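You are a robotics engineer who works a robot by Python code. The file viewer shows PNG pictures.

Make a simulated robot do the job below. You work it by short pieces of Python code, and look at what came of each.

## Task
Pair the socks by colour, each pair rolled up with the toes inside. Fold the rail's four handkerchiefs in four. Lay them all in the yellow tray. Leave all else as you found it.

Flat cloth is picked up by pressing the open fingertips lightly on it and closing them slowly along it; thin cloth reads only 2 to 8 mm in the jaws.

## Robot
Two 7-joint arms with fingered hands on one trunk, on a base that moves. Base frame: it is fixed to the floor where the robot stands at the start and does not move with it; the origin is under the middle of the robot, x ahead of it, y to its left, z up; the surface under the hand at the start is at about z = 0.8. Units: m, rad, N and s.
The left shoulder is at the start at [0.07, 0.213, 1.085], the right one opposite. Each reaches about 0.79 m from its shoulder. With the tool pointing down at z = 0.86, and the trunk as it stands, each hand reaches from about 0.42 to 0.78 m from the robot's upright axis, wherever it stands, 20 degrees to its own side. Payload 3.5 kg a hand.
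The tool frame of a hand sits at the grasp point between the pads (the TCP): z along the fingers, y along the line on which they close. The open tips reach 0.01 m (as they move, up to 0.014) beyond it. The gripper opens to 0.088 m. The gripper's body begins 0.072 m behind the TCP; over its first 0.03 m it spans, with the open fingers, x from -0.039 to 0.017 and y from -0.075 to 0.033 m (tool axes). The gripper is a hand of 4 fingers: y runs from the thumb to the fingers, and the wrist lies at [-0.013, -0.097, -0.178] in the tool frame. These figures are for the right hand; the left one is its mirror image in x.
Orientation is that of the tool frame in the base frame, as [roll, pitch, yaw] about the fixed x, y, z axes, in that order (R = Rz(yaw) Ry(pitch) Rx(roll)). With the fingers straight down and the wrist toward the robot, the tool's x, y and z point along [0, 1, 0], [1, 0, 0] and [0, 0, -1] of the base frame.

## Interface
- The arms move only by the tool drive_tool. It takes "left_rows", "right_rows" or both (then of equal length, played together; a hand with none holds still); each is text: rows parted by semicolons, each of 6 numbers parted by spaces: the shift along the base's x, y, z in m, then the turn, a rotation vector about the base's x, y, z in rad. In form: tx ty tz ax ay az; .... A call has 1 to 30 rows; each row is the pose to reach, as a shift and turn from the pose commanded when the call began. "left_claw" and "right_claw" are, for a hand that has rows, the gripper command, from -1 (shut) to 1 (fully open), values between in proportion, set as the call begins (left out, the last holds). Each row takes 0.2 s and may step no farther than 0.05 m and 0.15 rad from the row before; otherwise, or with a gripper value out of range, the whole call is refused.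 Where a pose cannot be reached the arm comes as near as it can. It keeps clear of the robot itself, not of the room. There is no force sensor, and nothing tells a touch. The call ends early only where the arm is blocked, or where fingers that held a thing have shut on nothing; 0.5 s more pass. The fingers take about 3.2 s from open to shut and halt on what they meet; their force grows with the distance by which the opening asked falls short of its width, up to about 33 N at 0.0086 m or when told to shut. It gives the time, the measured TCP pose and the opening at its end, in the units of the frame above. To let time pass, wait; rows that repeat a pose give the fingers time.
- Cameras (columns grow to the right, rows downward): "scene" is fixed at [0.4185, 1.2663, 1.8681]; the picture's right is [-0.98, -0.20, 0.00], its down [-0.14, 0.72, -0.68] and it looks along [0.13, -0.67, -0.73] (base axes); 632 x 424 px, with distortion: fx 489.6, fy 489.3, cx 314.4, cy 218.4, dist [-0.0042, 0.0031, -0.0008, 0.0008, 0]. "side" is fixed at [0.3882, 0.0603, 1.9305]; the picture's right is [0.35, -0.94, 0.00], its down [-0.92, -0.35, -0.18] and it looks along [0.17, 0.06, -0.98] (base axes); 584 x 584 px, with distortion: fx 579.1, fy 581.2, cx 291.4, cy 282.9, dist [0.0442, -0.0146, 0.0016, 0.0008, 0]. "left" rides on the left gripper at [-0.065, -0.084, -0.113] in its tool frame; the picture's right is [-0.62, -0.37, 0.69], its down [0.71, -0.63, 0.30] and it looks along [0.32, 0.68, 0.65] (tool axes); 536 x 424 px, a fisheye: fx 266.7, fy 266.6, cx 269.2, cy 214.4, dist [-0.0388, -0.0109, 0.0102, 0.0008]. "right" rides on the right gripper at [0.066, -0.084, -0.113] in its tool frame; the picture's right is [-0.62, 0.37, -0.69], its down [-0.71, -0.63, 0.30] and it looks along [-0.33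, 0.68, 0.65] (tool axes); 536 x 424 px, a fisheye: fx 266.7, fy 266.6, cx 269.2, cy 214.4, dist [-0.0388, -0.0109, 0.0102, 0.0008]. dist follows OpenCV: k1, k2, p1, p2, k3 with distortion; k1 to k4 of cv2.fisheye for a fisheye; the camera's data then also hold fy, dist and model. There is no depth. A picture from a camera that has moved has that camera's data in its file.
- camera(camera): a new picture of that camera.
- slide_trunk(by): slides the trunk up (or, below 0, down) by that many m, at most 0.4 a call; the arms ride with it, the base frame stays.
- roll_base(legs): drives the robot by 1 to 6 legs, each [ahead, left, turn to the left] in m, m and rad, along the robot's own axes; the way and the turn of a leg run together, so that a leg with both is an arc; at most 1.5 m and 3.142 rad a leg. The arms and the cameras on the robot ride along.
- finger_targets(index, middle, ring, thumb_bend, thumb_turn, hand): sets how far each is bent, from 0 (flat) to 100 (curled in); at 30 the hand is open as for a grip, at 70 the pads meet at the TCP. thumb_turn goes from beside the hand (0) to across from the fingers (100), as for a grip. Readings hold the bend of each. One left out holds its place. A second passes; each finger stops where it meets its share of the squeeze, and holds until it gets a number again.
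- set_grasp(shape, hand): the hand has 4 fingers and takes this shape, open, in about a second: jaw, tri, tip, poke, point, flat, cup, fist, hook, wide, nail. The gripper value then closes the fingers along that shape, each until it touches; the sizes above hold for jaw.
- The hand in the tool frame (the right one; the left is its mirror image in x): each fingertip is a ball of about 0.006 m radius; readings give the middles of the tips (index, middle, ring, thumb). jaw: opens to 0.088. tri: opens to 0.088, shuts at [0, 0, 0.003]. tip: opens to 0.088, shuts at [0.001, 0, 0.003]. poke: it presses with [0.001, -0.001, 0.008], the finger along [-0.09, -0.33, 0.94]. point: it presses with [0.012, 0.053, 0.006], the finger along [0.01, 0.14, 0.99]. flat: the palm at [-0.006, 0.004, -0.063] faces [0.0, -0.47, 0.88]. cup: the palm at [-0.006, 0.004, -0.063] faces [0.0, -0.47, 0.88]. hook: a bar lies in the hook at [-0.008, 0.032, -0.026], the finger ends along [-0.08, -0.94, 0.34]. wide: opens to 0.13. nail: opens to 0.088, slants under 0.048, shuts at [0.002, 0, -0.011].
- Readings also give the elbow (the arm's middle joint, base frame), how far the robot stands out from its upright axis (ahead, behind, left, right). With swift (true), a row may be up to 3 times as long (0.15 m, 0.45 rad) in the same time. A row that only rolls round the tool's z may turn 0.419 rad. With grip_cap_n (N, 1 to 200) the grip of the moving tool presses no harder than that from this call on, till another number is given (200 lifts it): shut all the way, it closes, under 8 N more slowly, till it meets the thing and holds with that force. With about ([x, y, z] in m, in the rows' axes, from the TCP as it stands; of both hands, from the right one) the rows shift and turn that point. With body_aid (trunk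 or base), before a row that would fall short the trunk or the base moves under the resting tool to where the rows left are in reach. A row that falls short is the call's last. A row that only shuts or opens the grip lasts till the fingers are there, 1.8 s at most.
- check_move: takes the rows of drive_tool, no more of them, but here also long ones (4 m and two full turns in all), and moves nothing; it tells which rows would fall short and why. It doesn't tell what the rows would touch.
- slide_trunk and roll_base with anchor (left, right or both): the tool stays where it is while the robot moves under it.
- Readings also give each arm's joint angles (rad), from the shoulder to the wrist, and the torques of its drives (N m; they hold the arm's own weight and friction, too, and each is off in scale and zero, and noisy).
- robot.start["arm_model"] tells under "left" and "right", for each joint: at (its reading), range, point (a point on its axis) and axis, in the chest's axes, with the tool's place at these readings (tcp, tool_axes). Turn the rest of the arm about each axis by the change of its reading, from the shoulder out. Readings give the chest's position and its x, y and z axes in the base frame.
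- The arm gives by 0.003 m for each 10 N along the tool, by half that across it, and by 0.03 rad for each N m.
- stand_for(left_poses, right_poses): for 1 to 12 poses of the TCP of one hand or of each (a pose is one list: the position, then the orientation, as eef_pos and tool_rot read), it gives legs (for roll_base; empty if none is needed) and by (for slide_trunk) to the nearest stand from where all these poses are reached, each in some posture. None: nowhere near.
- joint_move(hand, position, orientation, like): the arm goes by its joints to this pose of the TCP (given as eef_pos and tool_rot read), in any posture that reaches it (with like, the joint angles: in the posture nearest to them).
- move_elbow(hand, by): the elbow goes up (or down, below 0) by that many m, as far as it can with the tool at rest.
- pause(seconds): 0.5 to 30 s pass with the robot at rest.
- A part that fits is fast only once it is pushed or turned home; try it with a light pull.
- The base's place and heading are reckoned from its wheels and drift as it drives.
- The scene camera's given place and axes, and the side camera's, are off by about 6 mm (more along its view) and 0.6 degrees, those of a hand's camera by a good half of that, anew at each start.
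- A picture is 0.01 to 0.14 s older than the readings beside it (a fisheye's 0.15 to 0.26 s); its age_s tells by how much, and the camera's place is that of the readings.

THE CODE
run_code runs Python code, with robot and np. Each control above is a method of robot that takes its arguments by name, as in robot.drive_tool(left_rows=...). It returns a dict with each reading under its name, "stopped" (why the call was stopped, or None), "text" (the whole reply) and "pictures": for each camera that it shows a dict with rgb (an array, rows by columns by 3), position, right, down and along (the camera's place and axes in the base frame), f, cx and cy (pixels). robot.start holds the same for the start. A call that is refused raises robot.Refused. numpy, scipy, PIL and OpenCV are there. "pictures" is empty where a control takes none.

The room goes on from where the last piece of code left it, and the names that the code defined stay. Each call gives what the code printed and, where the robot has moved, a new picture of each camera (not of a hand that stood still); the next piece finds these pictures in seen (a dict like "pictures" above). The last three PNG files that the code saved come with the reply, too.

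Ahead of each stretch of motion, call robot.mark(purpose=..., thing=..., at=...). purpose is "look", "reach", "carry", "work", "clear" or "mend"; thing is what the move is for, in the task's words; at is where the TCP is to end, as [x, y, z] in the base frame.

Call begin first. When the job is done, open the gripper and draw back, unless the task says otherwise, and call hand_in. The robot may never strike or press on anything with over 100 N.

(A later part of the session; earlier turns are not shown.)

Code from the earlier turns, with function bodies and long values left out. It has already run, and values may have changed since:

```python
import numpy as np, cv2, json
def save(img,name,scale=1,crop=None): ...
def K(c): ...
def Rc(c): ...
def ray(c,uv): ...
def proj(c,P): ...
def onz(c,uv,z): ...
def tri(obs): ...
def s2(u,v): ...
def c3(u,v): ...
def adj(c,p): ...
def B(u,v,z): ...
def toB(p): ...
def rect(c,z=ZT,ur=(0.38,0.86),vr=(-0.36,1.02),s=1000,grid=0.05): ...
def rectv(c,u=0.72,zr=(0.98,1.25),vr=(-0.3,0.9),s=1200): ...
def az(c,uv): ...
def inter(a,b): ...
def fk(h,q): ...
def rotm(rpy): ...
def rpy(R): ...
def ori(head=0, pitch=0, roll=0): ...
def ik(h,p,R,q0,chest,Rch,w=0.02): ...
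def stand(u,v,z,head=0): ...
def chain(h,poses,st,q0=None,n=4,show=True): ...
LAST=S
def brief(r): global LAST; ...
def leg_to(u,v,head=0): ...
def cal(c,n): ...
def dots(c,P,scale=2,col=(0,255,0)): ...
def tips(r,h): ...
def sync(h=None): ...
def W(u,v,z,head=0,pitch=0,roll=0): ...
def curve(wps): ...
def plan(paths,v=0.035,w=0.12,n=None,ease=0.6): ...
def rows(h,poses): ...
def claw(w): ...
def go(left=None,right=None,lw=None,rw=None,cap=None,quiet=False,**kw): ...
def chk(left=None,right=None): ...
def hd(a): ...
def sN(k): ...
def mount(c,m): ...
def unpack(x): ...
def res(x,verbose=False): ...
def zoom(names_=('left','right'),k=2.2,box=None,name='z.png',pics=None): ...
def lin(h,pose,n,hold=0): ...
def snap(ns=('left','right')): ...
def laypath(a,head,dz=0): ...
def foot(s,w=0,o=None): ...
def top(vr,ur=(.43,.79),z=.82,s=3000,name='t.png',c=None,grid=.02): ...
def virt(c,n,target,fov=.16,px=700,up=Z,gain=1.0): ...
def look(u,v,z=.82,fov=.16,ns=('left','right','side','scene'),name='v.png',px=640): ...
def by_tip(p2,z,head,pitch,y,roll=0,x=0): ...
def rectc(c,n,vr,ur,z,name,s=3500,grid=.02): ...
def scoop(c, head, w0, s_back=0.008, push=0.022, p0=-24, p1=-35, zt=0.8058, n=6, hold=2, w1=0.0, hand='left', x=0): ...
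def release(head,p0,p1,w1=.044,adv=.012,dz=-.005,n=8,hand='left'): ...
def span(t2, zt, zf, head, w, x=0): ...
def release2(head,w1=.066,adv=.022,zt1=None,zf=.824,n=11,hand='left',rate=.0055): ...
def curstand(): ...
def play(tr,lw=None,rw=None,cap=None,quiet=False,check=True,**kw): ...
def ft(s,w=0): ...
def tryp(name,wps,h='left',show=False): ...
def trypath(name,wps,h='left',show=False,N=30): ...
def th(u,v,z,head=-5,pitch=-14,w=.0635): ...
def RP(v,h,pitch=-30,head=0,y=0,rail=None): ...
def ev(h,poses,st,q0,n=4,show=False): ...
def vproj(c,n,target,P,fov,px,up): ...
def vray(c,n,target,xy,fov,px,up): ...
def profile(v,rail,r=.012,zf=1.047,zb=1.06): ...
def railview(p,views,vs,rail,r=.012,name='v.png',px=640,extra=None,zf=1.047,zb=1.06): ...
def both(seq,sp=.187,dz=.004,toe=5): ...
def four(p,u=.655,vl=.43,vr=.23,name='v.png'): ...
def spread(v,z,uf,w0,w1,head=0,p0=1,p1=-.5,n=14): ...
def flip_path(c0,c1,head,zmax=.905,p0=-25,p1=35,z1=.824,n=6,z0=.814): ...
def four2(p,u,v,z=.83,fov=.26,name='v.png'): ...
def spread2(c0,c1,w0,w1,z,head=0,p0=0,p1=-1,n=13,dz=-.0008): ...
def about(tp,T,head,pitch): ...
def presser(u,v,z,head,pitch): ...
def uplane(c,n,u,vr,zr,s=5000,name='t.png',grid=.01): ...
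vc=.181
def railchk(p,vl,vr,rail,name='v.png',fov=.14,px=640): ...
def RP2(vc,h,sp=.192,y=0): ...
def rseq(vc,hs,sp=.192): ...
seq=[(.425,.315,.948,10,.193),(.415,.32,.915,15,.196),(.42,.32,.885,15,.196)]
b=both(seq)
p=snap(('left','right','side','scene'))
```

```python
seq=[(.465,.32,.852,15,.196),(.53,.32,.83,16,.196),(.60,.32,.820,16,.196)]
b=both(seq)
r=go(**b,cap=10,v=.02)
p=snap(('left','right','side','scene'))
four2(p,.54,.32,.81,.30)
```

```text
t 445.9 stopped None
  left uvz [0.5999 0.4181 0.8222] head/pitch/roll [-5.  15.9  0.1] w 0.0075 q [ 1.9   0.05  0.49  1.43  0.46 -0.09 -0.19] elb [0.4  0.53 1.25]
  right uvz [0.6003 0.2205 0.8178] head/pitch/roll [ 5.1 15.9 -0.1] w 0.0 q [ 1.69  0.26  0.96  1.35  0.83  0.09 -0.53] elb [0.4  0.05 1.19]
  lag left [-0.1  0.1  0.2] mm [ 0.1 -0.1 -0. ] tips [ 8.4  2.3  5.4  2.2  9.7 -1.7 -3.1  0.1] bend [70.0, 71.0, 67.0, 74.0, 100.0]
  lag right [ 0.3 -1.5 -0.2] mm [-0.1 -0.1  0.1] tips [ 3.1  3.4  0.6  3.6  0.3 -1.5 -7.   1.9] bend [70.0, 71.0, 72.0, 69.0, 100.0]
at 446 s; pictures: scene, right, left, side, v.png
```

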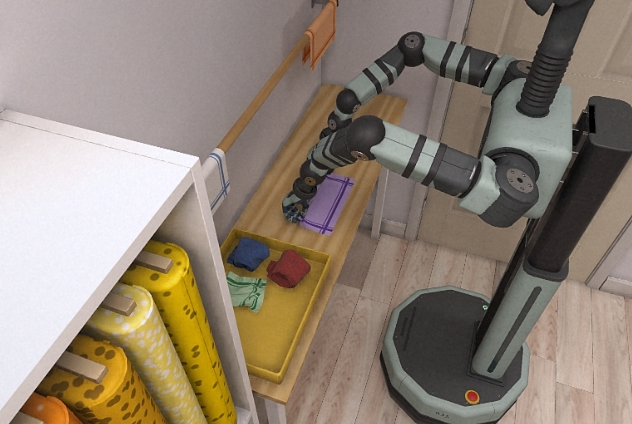

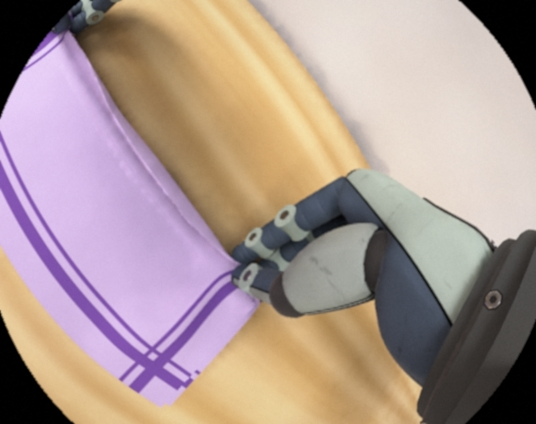

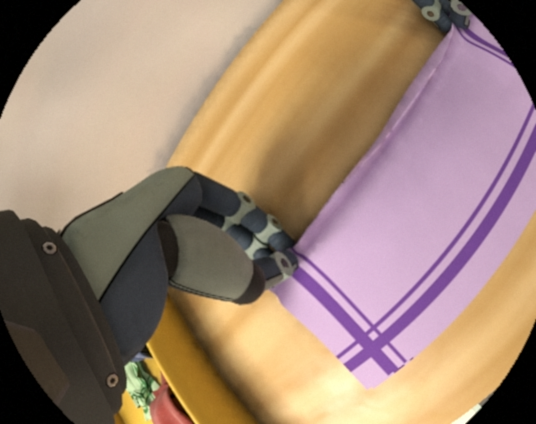

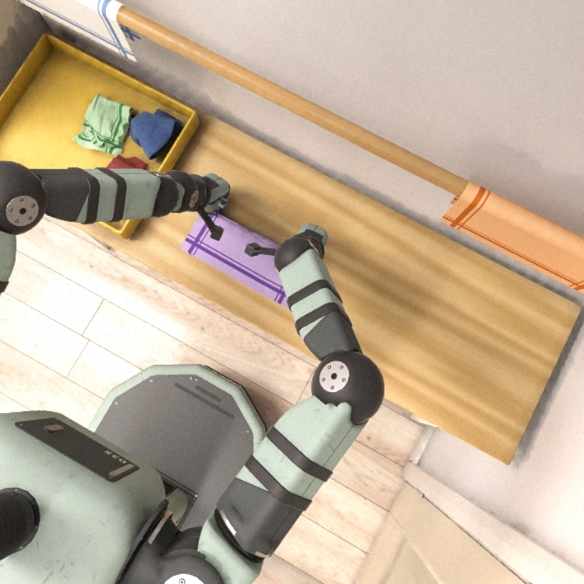

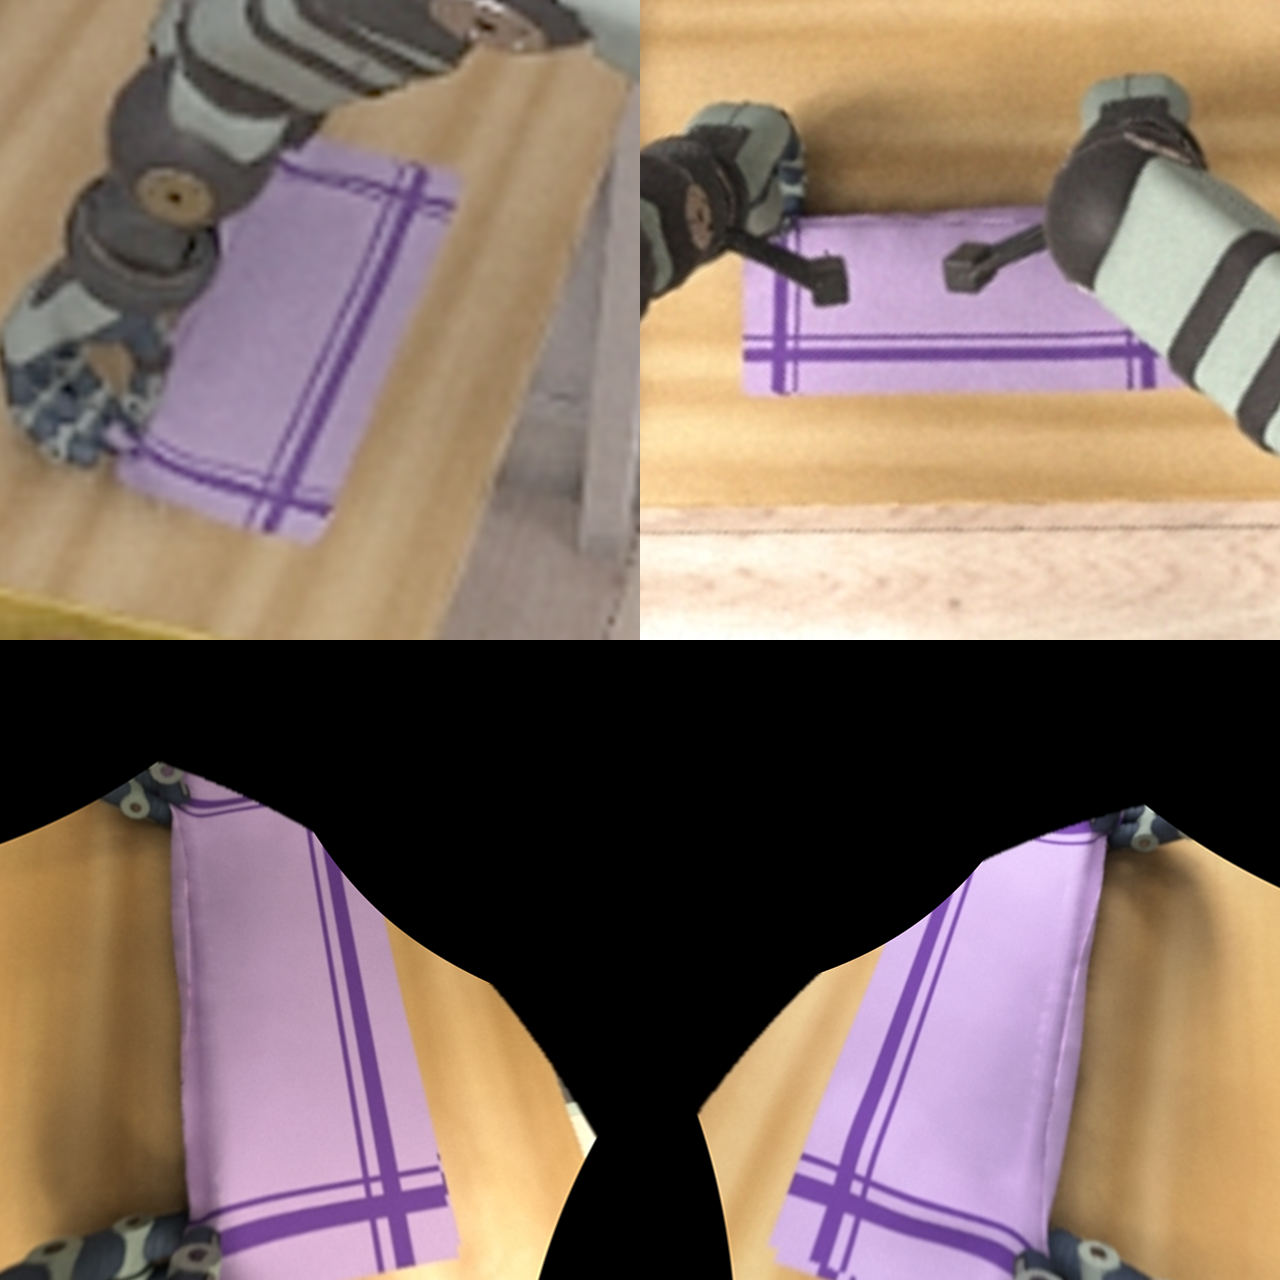

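```python
robot.mark(purpose='clear',thing='purple handkerchief',at=W(.60,.42,.86)[0].tolist())
tl=release(-5,16,0,w1=.026,adv=.003,dz=-.009,n=5,hand='left'); tr_=release(5,16,0,w1=.026,adv=.003,dz=-.008,n=5,hand='right')
r=play({'left':tl,'right':tr_},lw=.026,rw=.026,cap=10,quiet=True)
Lw=[W(.612,.418,.845,-8,-3),W(.585,.39,.885,-45,-4),W(.552,.335,.875,-85,-2),W(.55,.32,.86,-90,-1)]
Rw=[W(.612,.221,.842,5,-3),W(.59,.17,.885,5,-8),W(.56,.12,.92,5,-12),W(.55,.10,.93,5,-14)]
trypath('L',Lw,'left')
robot.mark(purpose='reach',thing='purple handkerchief',at=W(.55,.32,.812)[0].tolist())
r=go(left=Lw,right=Rw,lw=.06,rw=.042,cap=10)
p=snap(('left','right','side','scene'))
four2(p,.55,.32,.81,.30)
top((.12,.52),(.45,.67),z=.803,s=2800,name='t.png',c=p['side']);
rectc(p['left'],'left',(.18,.48),(.47,.63),.803,'s.png',s=3800)
```

```text
L : every row is in reach
t 451.9 stopped None
  left uvz [0.5493 0.3203 0.8595] head/pitch/roll [-89.8  -1.1  -0.3] w 0.0606 q [ 1.93  0.04  0.33  1.41 -0.38 -0.45 -1.31] elb [0.4  0.54 1.25]
  right uvz [0.5504 0.098  0.9296] head/pitch/roll [  5.3 -14.    0. ] w 0.0413 q [ 2.05  0.98  0.78  2.2   0.54  0.73 -0.78] elb [ 0.28 -0.13  1.24]
  lag left [-0.7  0.3 -0.5] mm [-0.1  0.3  0.2] tips [ 36.2   3.9  35.7   3.   36.4  -0.4 -36.7   2.7] bend [43.0, 43.0, 43.0, 42.0, 99.0]
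  lag right [ 0.4 -2.  -0.4] mm [ 0.  -0.   0.3] tips [ 25.9   4.8  26.6   3.7  27.7  -0.3 -28.3   3. ] bend [51.0, 51.0, 51.0, 51.0, 100.0]
at 452 s; pictures: scene, right, left, side, v.png, t.png, s.png
```

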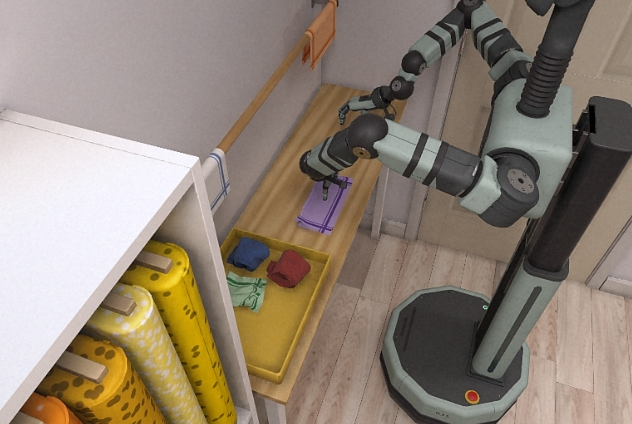

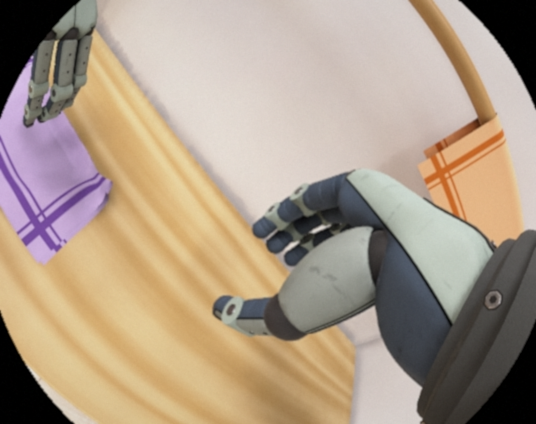

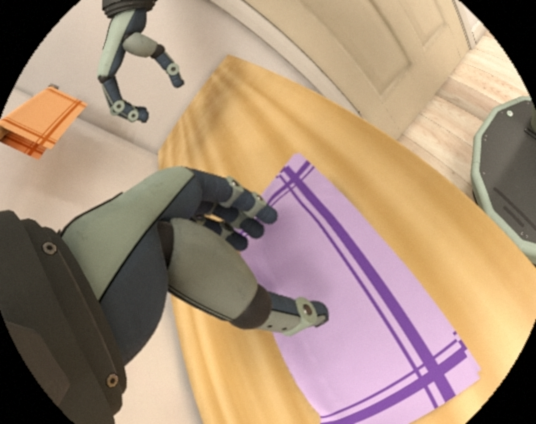

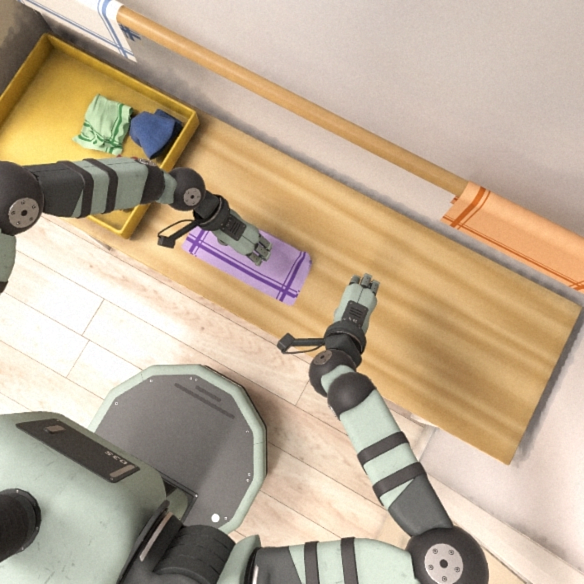

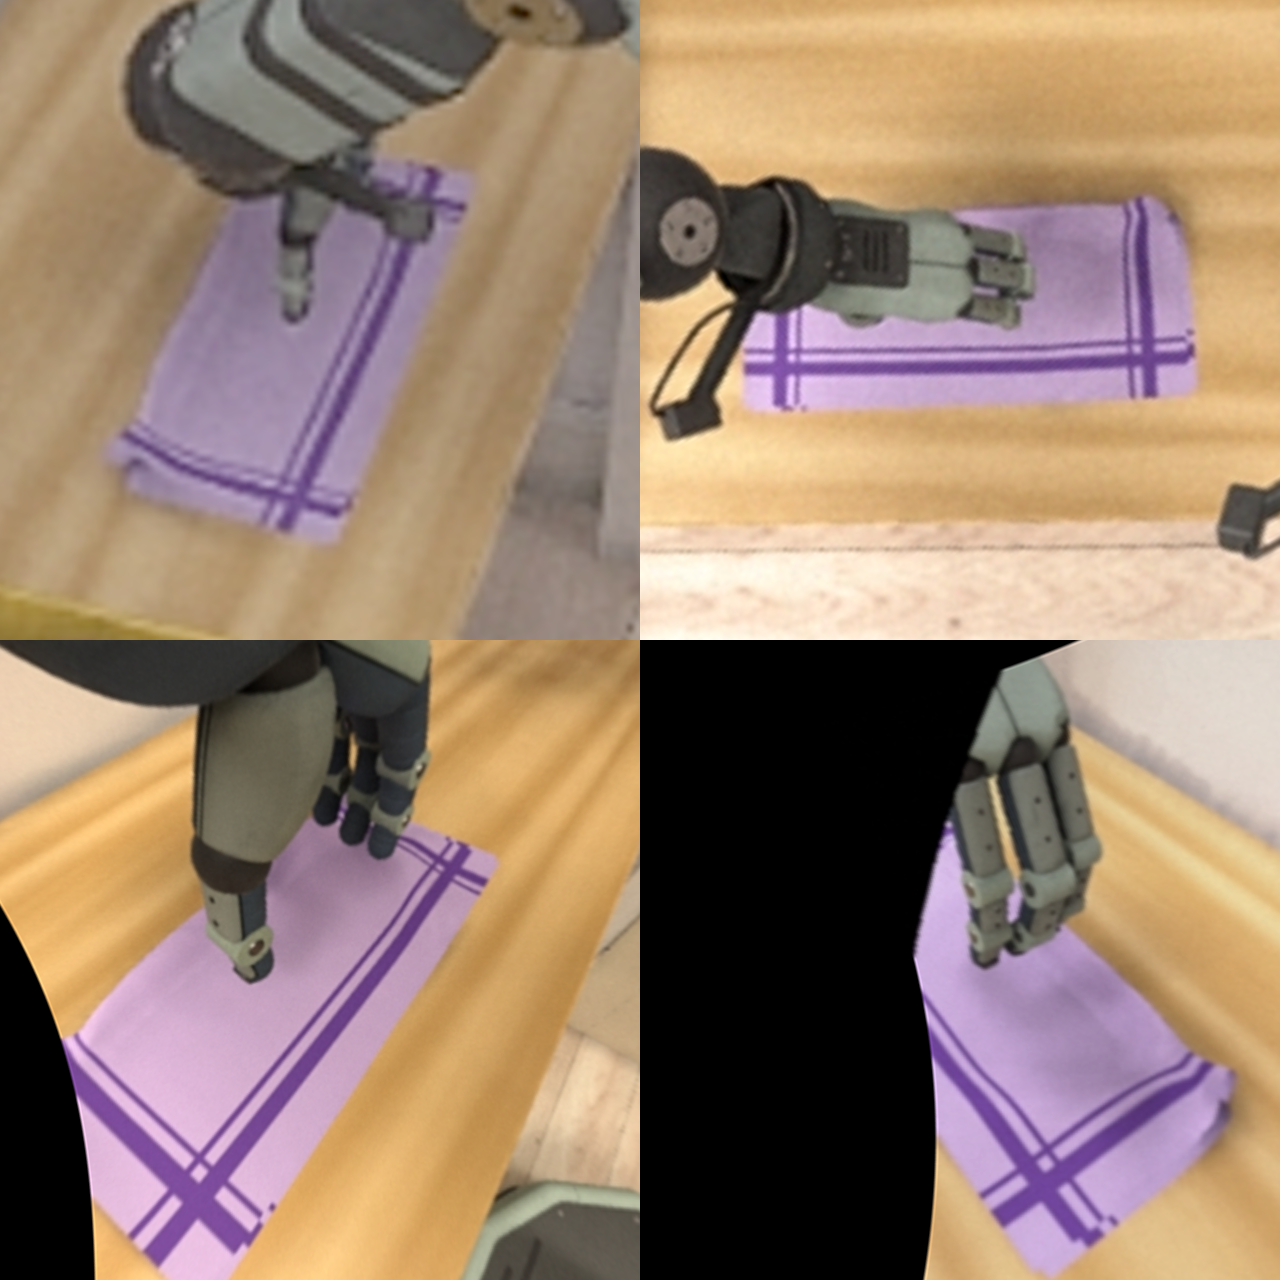

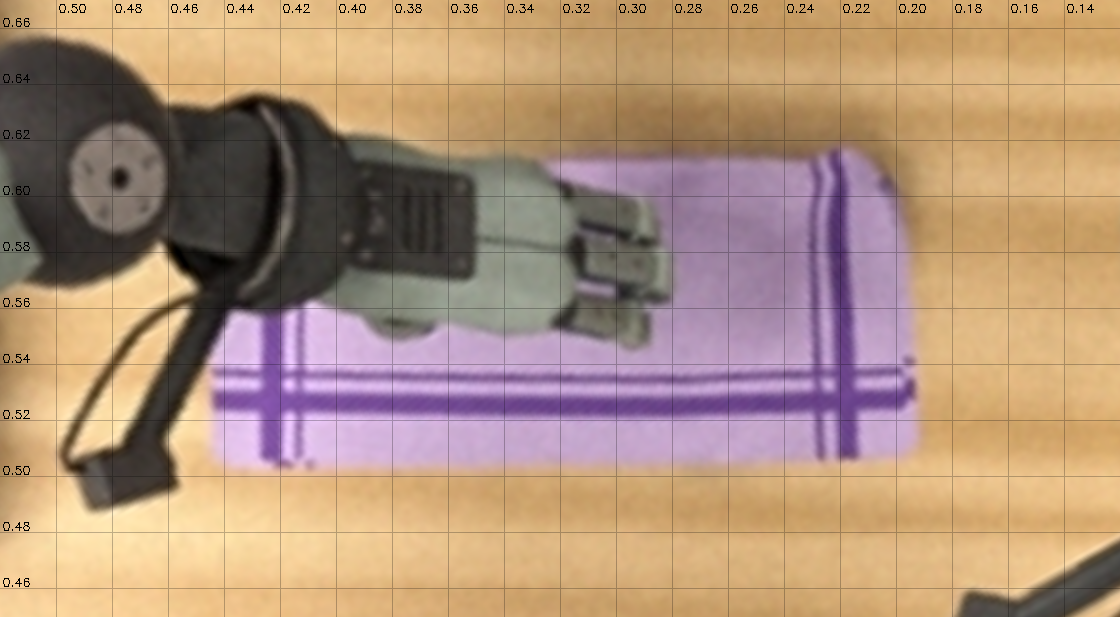

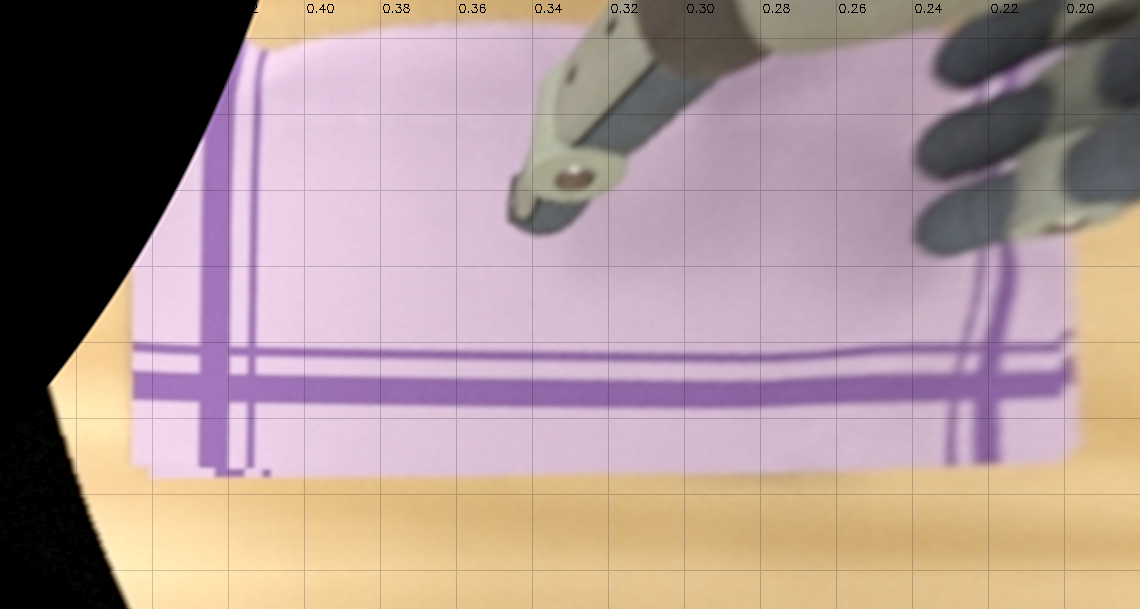

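```python
g=W(.558,.3205,.8092,-90,-1)
r=go(left=[W(.558,.3205,.822,-90,-1),g],cap=10,v=.015,quiet=True)
robot.mark(purpose='work',thing='purple handkerchief',at=g[0].tolist())
r=play({'left':lin('left',W(.558,.3205,.8095,-90,-1),1,11)},lw=0,cap=10)
print(np.round(toB(tips(r,'left')),4))
p=snap(('left','right','side','scene'))
four2(p,.555,.32,.81,.24)
```

```text
t 458.7 stopped None
  left uvz [0.5581 0.3206 0.8117] head/pitch/roll [-89.8  -1.1  -0.2] w 0.0 q [ 1.77  0.02  0.32  1.26 -0.39 -0.46 -1.34] elb [0.4  0.53 1.2 ]
  right uvz [0.5501 0.0983 0.9298] head/pitch/roll [  5.3 -14.    0. ] w 0.0413 q [ 2.05  0.98  0.78  2.19  0.54  0.73 -0.78] elb [ 0.28 -0.13  1.24]
  lag left [0.1 0.1 2.2] mm [-0.1  0.2  0.2] tips [  1.8   3.   -0.4   3.3  -1.6   1.3 -10.2   2.8] bend [71.0, 71.0, 72.0, 68.0, 100.0]
[[0.5542 0.3188 0.8087]
 [0.5661 0.321  0.8084]
 [0.5809 0.3223 0.8103]
 [0.5575 0.3308 0.8087]]
at 459 s; pictures: scene, left, side, v.png
```

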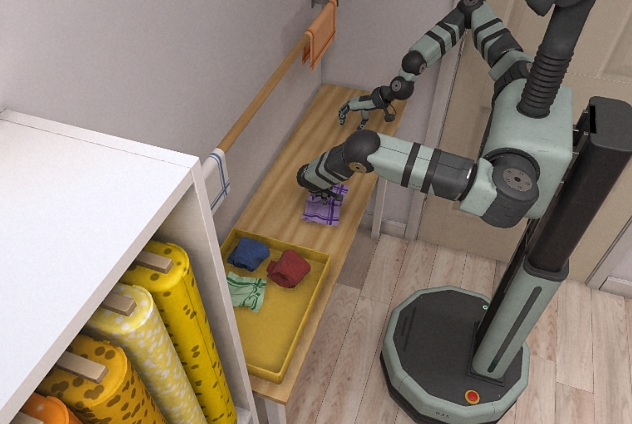

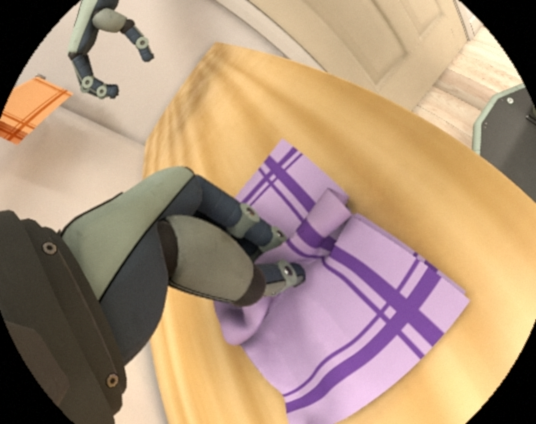

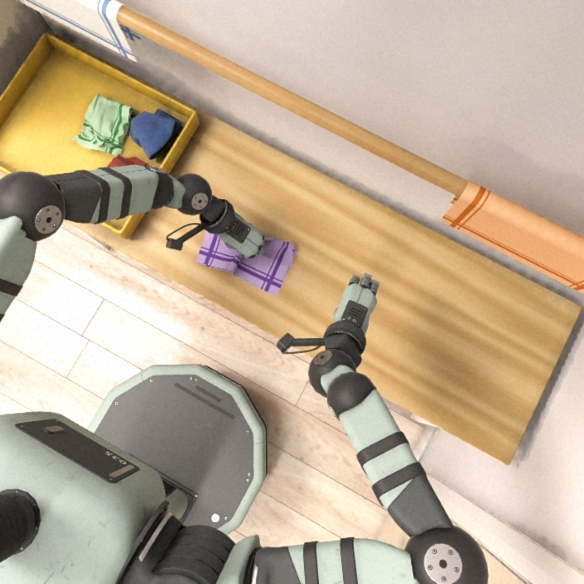

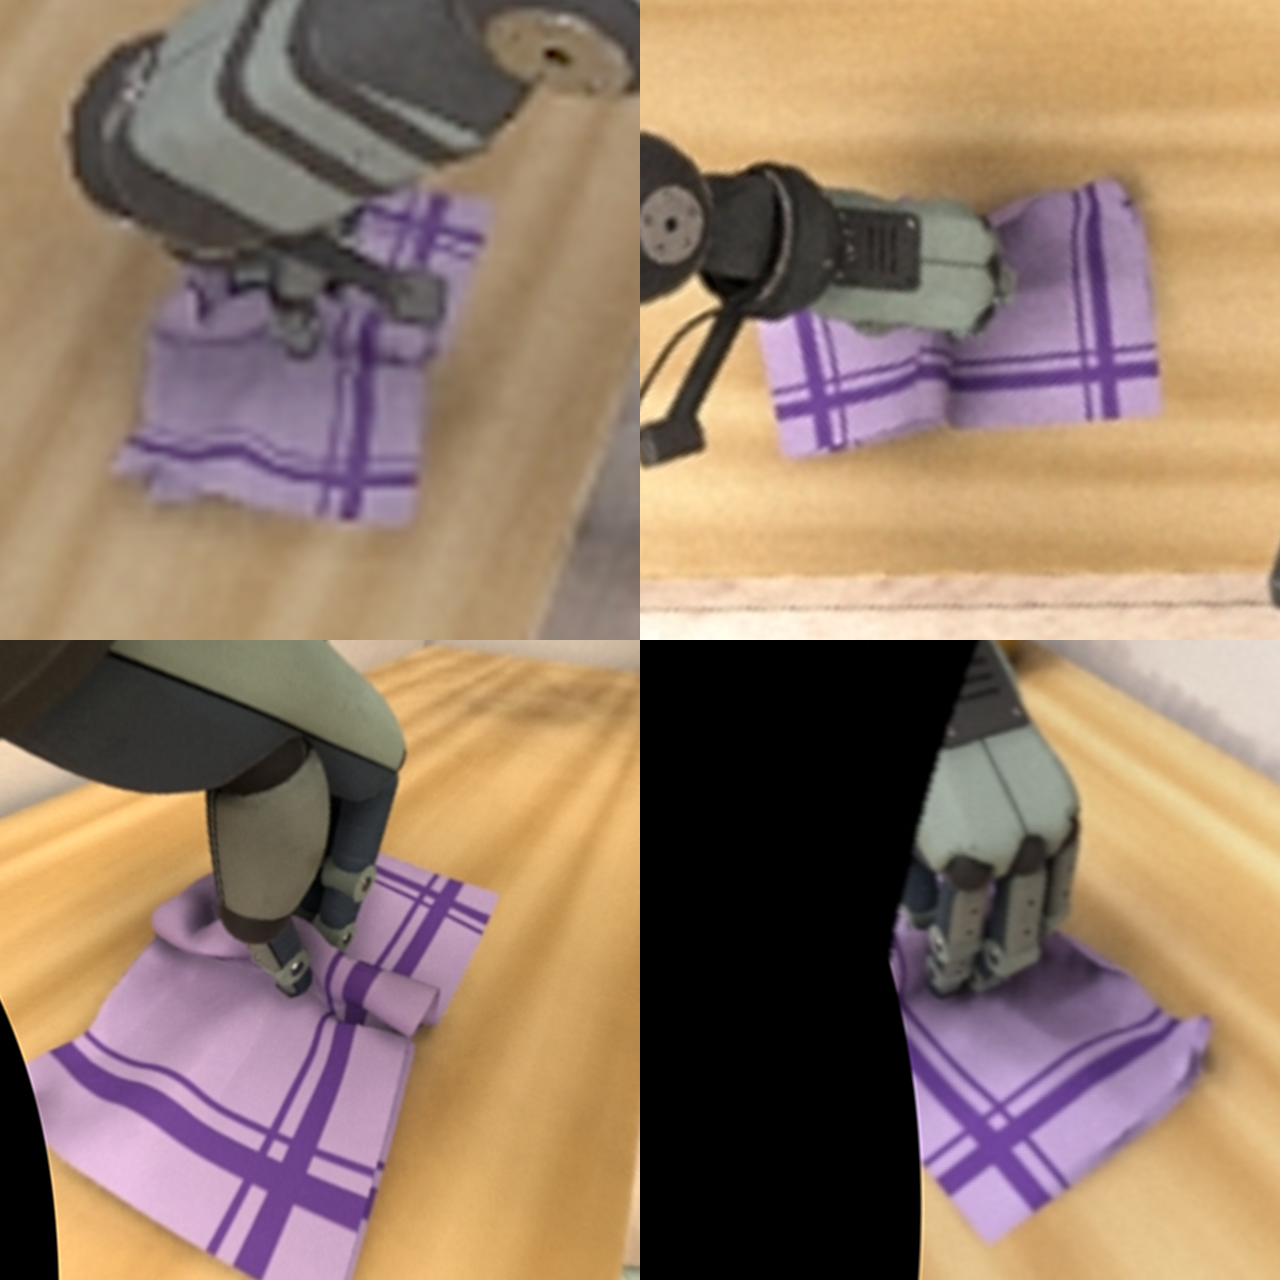

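```python
robot.mark(purpose='carry',thing='purple handkerchief',at=W(.58,.71,.822)[0].tolist())
r=go(left=[W(.558,.322,.86,-90,-1),W(.545,.345,.925,-85,-1)],cap=10,v=.018)
print(np.round(toB(tips(r,'left')),4))
p=snap(('left','right','side','scene'))
four2(p,.545,.345,.89,.26)
```

```text
t 460.9 stopped None
  left uvz [0.5442 0.3454 0.9255] head/pitch/roll [-85.2  -1.   -0.3] w 0.0 q [ 2.13  0.13  0.34  1.6  -0.34 -0.45 -1.26] elb [0.37 0.56 1.31]
  right uvz [0.5503 0.0984 0.9298] head/pitch/roll [  5.3 -14.    0. ] w 0.0413 q [ 2.04  0.98  0.78  2.19  0.53  0.73 -0.79] elb [ 0.28 -0.13  1.24]
  lag left [-0.8  0.4  0.5] mm [-0.   0.3 -0.2] tips [  1.8   3.   -0.4   3.3  -1.6   1.3 -10.2   2.8] bend [71.0, 71.0, 72.0, 68.0, 100.0]
[[0.5404 0.3432 0.9226]
 [0.5521 0.3464 0.9222]
 [0.5667 0.3489 0.9241]
 [0.5428 0.3555 0.9225]]
at 461 s; pictures: scene, left, side, v.png
```

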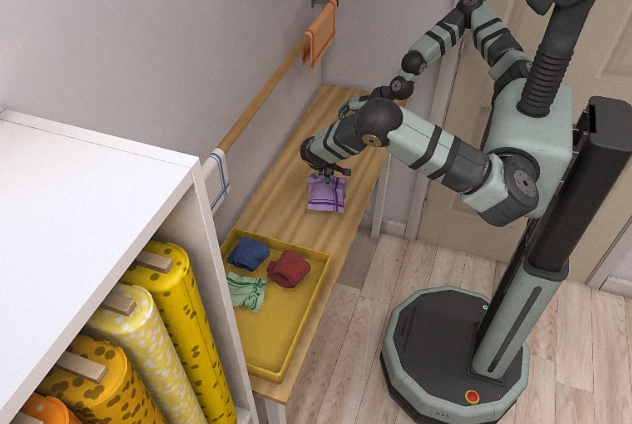

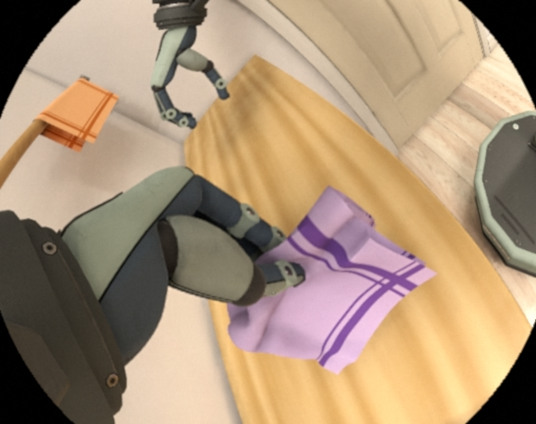

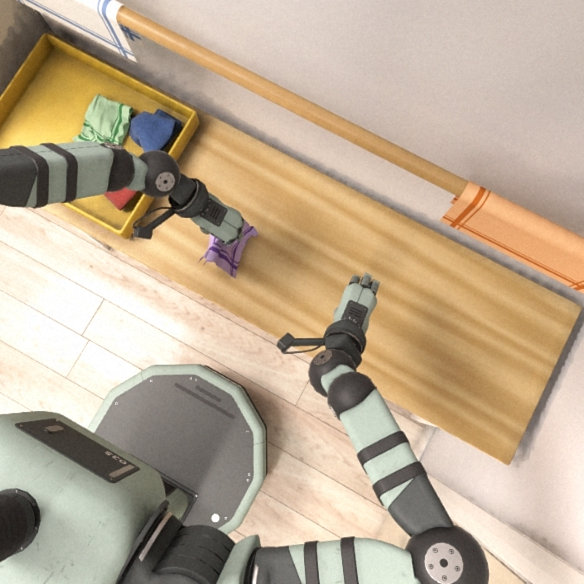

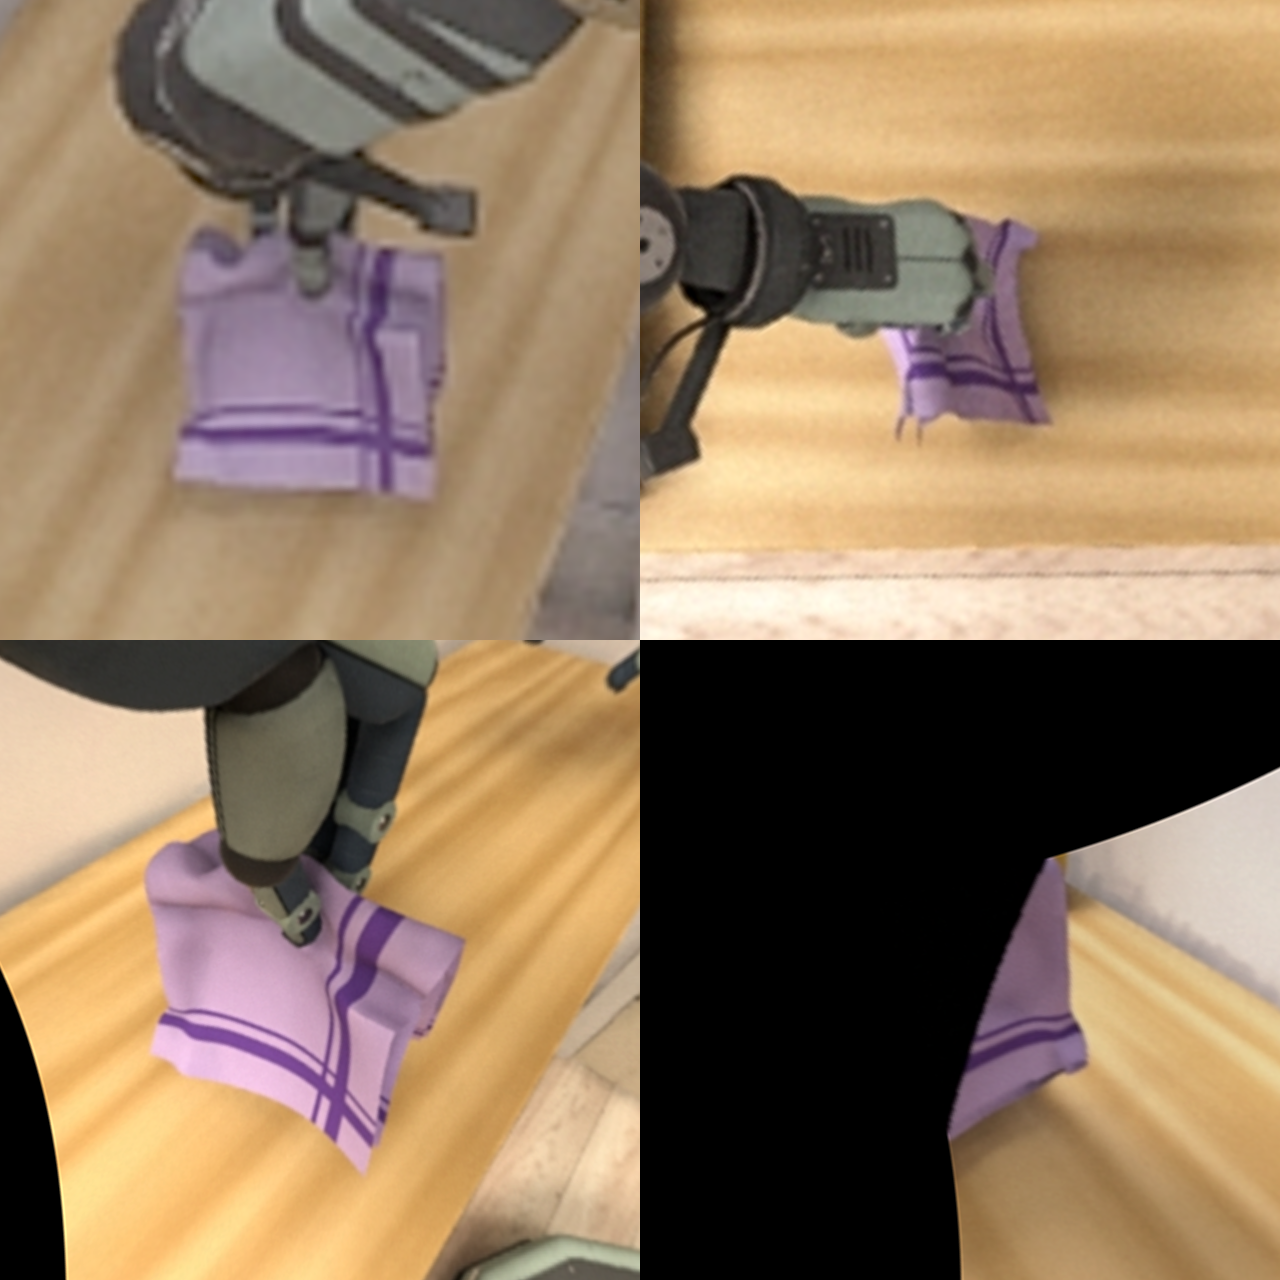

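```python
vt=.825
carry=[W(.47,.52,.955,-50,-4),W(.41,.72,.95,-15,0),W(.39,vt,.92,0,10),W(.395,vt,.888,0,18),W(.45,vt,.877,0,18),W(.515,vt,.866,0,18),W(.565,vt,.848,0,16)]
for end in [[W(.61,vt,.828,0,12),W(.66,vt,.822,0,8),W(.70,vt,.821,0,-14)],[W(.61,vt,.828,0,10),W(.65,vt,.822,3,4),W(.69,vt,.821,5,-16)],[W(.61,vt,.828,0,10),W(.645,vt,.822,3,4),W(.68,vt,.821,5,-18)]]:
    trypath('x',carry+end,'left')
print(ev('left',carry+end,curstand(),LAST['left_joint angles'],show=True)[0])
print(curstand())
```

```text
x : every row is in reach
x : every row is in reach
x : every row is in reach
left [0.47  0.52  0.955] err 0.0001 [ 2.58  0.57 -0.08  2.22 -0.26 -0.05 -1.28] elbow [0.27 0.69 1.37] wrist [0.41 0.61 1.13]
left [0.41 0.72 0.95] err 0.0001 [ 2.94  0.69 -0.76  2.23 -0.29 -0.03 -1.2 ] elbow [0.17 0.73 1.38] wrist [0.32 0.76 1.13]
left [0.39  0.825 0.92 ] err 0.0000 [ 2.83  0.76 -0.81  1.95 -0.19 -0.17 -1.01] elbow [0.19 0.75 1.36] wrist [0.33 0.84 1.11]
left [0.395 0.825 0.888] err 0.0000 [ 2.63  0.77 -0.65  1.84 -0.08 -0.23 -0.94] elbow [0.23 0.75 1.34] wrist [0.36 0.84 1.09]
left [0.45  0.825 0.877] err 0.0000 [ 2.44  0.78 -0.43  1.66 -0.04 -0.29 -0.86] elbow [0.26 0.75 1.31] wrist [0.41 0.84 1.08]
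left [0.515 0.825 0.866] err 0.0000 [ 2.2   0.74 -0.22  1.38 -0.02 -0.4  -0.76] elbow [0.3  0.74 1.28] wrist [0.48 0.84 1.06]
left [0.565 0.825 0.848] err 0.0000 [ 1.98  0.72 -0.07  1.13 -0.05 -0.47 -0.69] elbow [0.32 0.73 1.24] wrist [0.52 0.84 1.05]
left [0.61  0.825 0.828] err 0.0001 [ 1.78  0.71  0.06  0.91 -0.12 -0.46 -0.65] elbow [0.34 0.72 1.19] wrist [0.55 0.84 1.02]
left [0.645 0.825 0.822] err 0.0001 [ 1.66  0.69  0.16  0.77 -0.14 -0.4  -0.59] elbow [0.34 0.72 1.17] wrist [0.56 0.83 1.01]
left [0.68  0.825 0.821] err 0.0001 [ 1.57  0.77  0.26  0.85 -0.36  0.03 -0.65] elbow [0.33 0.73 1.15] wrist [0.53 0.82 0.96]
err 0.000 margin [0.29 0.03 0.14 0.34 0.53 0.77 0.99 0.88 0.74 0.82] elbow v 0.69..0.75 z 1.15..1.38 u<0.34
(array([0.0879, 0.3101, 1.1747]), array([[ 0.9901,  0.1403,  0.0031],
       [-0.1403,  0.9901, -0.0012],
       [-0.0033,  0.0007,  1.    ]]))
at 462 s; pictures: scene, side
```

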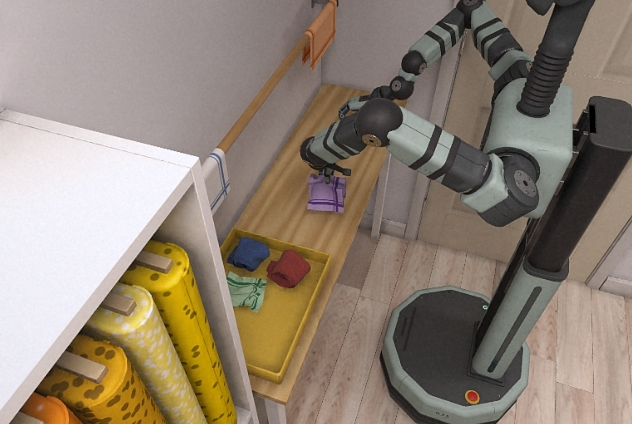

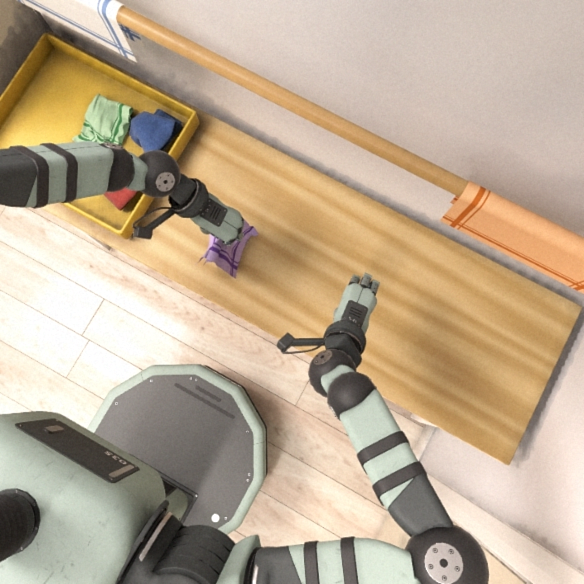

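```python
carry=[W(.47,.52,.955,-50,-4),W(.41,.70,.945,-18,2),W(.39,.805,.915,-2,12),W(.40,vt,.885,0,18),W(.45,vt,.876,0,18),W(.515,vt,.866,0,18)]
r=go(left=carry,cap=10,v=.03)
p=snap(('left','right','side','scene'))
four2(p,.48,vt,.86,.26)
```

```text
t 468.8 stopped None
  left uvz [0.5148 0.826  0.8661] head/pitch/roll [-0.2 18.1 -0.1] w 0.0 q [ 2.15  0.61 -0.43  1.39 -0.31 -0.38 -0.57] elb [0.32 0.71 1.28]
  right uvz [0.5502 0.0996 0.9297] head/pitch/roll [  5.3 -14.   -0.1] w 0.0413 q [ 2.05  0.98  0.78  2.19  0.53  0.73 -0.78] elb [ 0.28 -0.13  1.24]
  lag left [-0.2  1.   0.1] mm [-0.1  0.1 -0.2] tips [  1.8   3.   -0.4   3.3  -1.6   1.3 -10.2   2.8] bend [71.0, 71.0, 72.0, 68.0, 100.0]
at 469 s; pictures: scene, left, side, v.png
```

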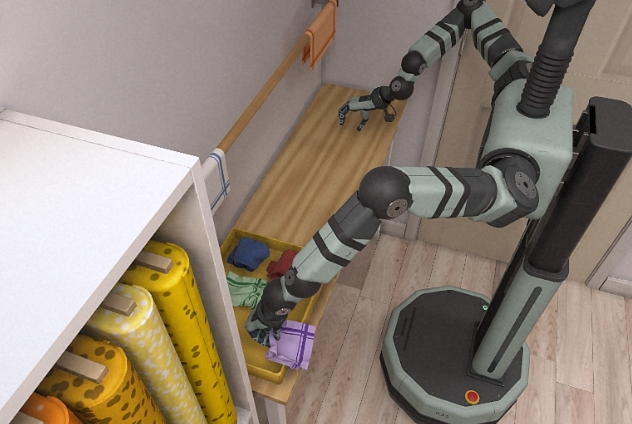

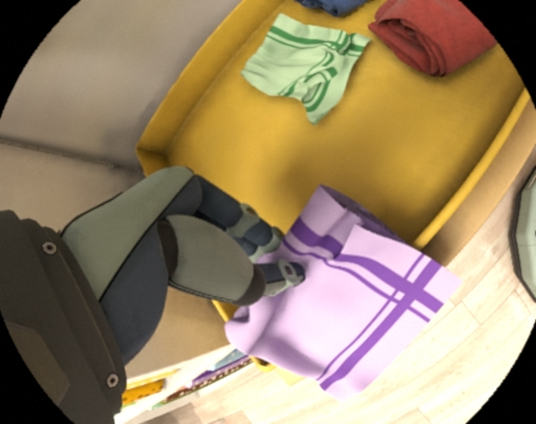

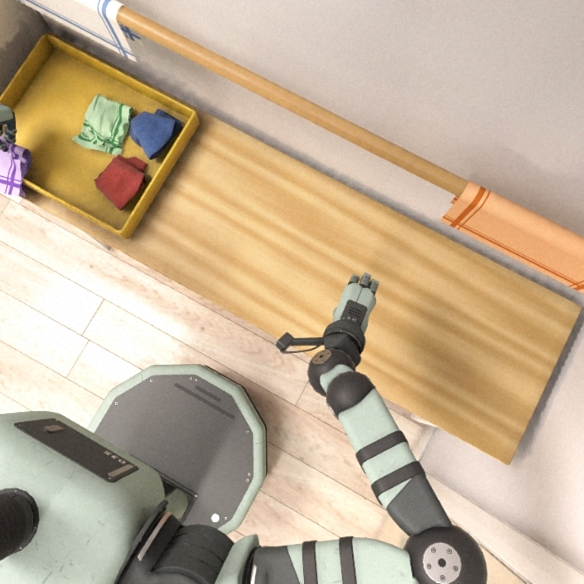

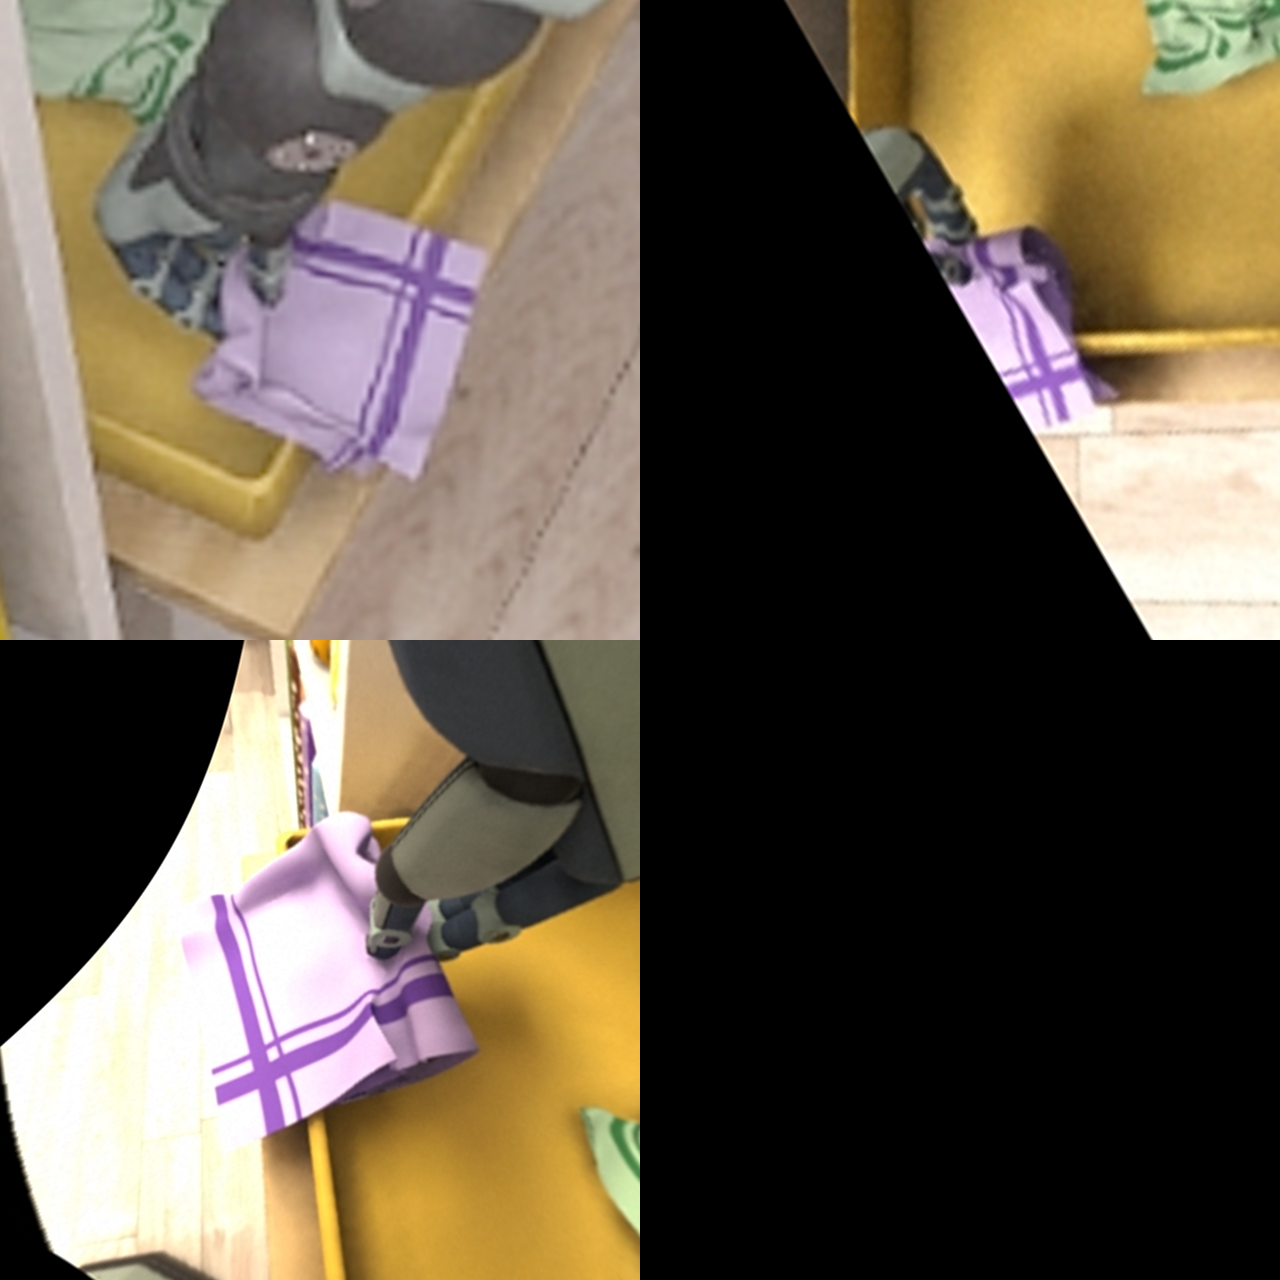

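```python
lay=[W(.565,vt,.853,0,16),W(.61,vt,.832,0,12),W(.665,vt,.823,0,7)]
trypath('lay',lay,'left')
r=go(left=lay,cap=10,v=.02)
p=snap(('left','right','side','scene'))
four2(p,.63,vt,.82,.26)
print(np.round(toB(tips(r,'left')),4))
```

```text
lay : every row is in reach
t 471.6 stopped None
  left uvz [0.6654 0.8259 0.8227] head/pitch/roll [0.1 7.1 0.1] w 0.0 q [ 1.39  0.61  0.22  0.26 -0.26 -0.71 -0.44] elb [0.35 0.7  1.1 ]
  right uvz [0.5502 0.0996 0.9298] head/pitch/roll [  5.3 -14.   -0.1] w 0.0413 q [ 2.05  0.98  0.78  2.2   0.53  0.73 -0.78] elb [ 0.28 -0.13  1.24]
  lag left [ 0.4  0.9 -0.3] mm [0.1 0.1 0.1] tips [  1.8   3.   -0.4   3.3  -1.6   1.3 -10.2   2.8] bend [71.0, 71.0, 72.0, 68.0, 100.0]
[[0.6668 0.822  0.8195]
 [0.6646 0.8339 0.8195]
 [0.6636 0.8487 0.8217]
 [0.6549 0.8254 0.8212]]
at 472 s; pictures: scene, left, side, v.png
```

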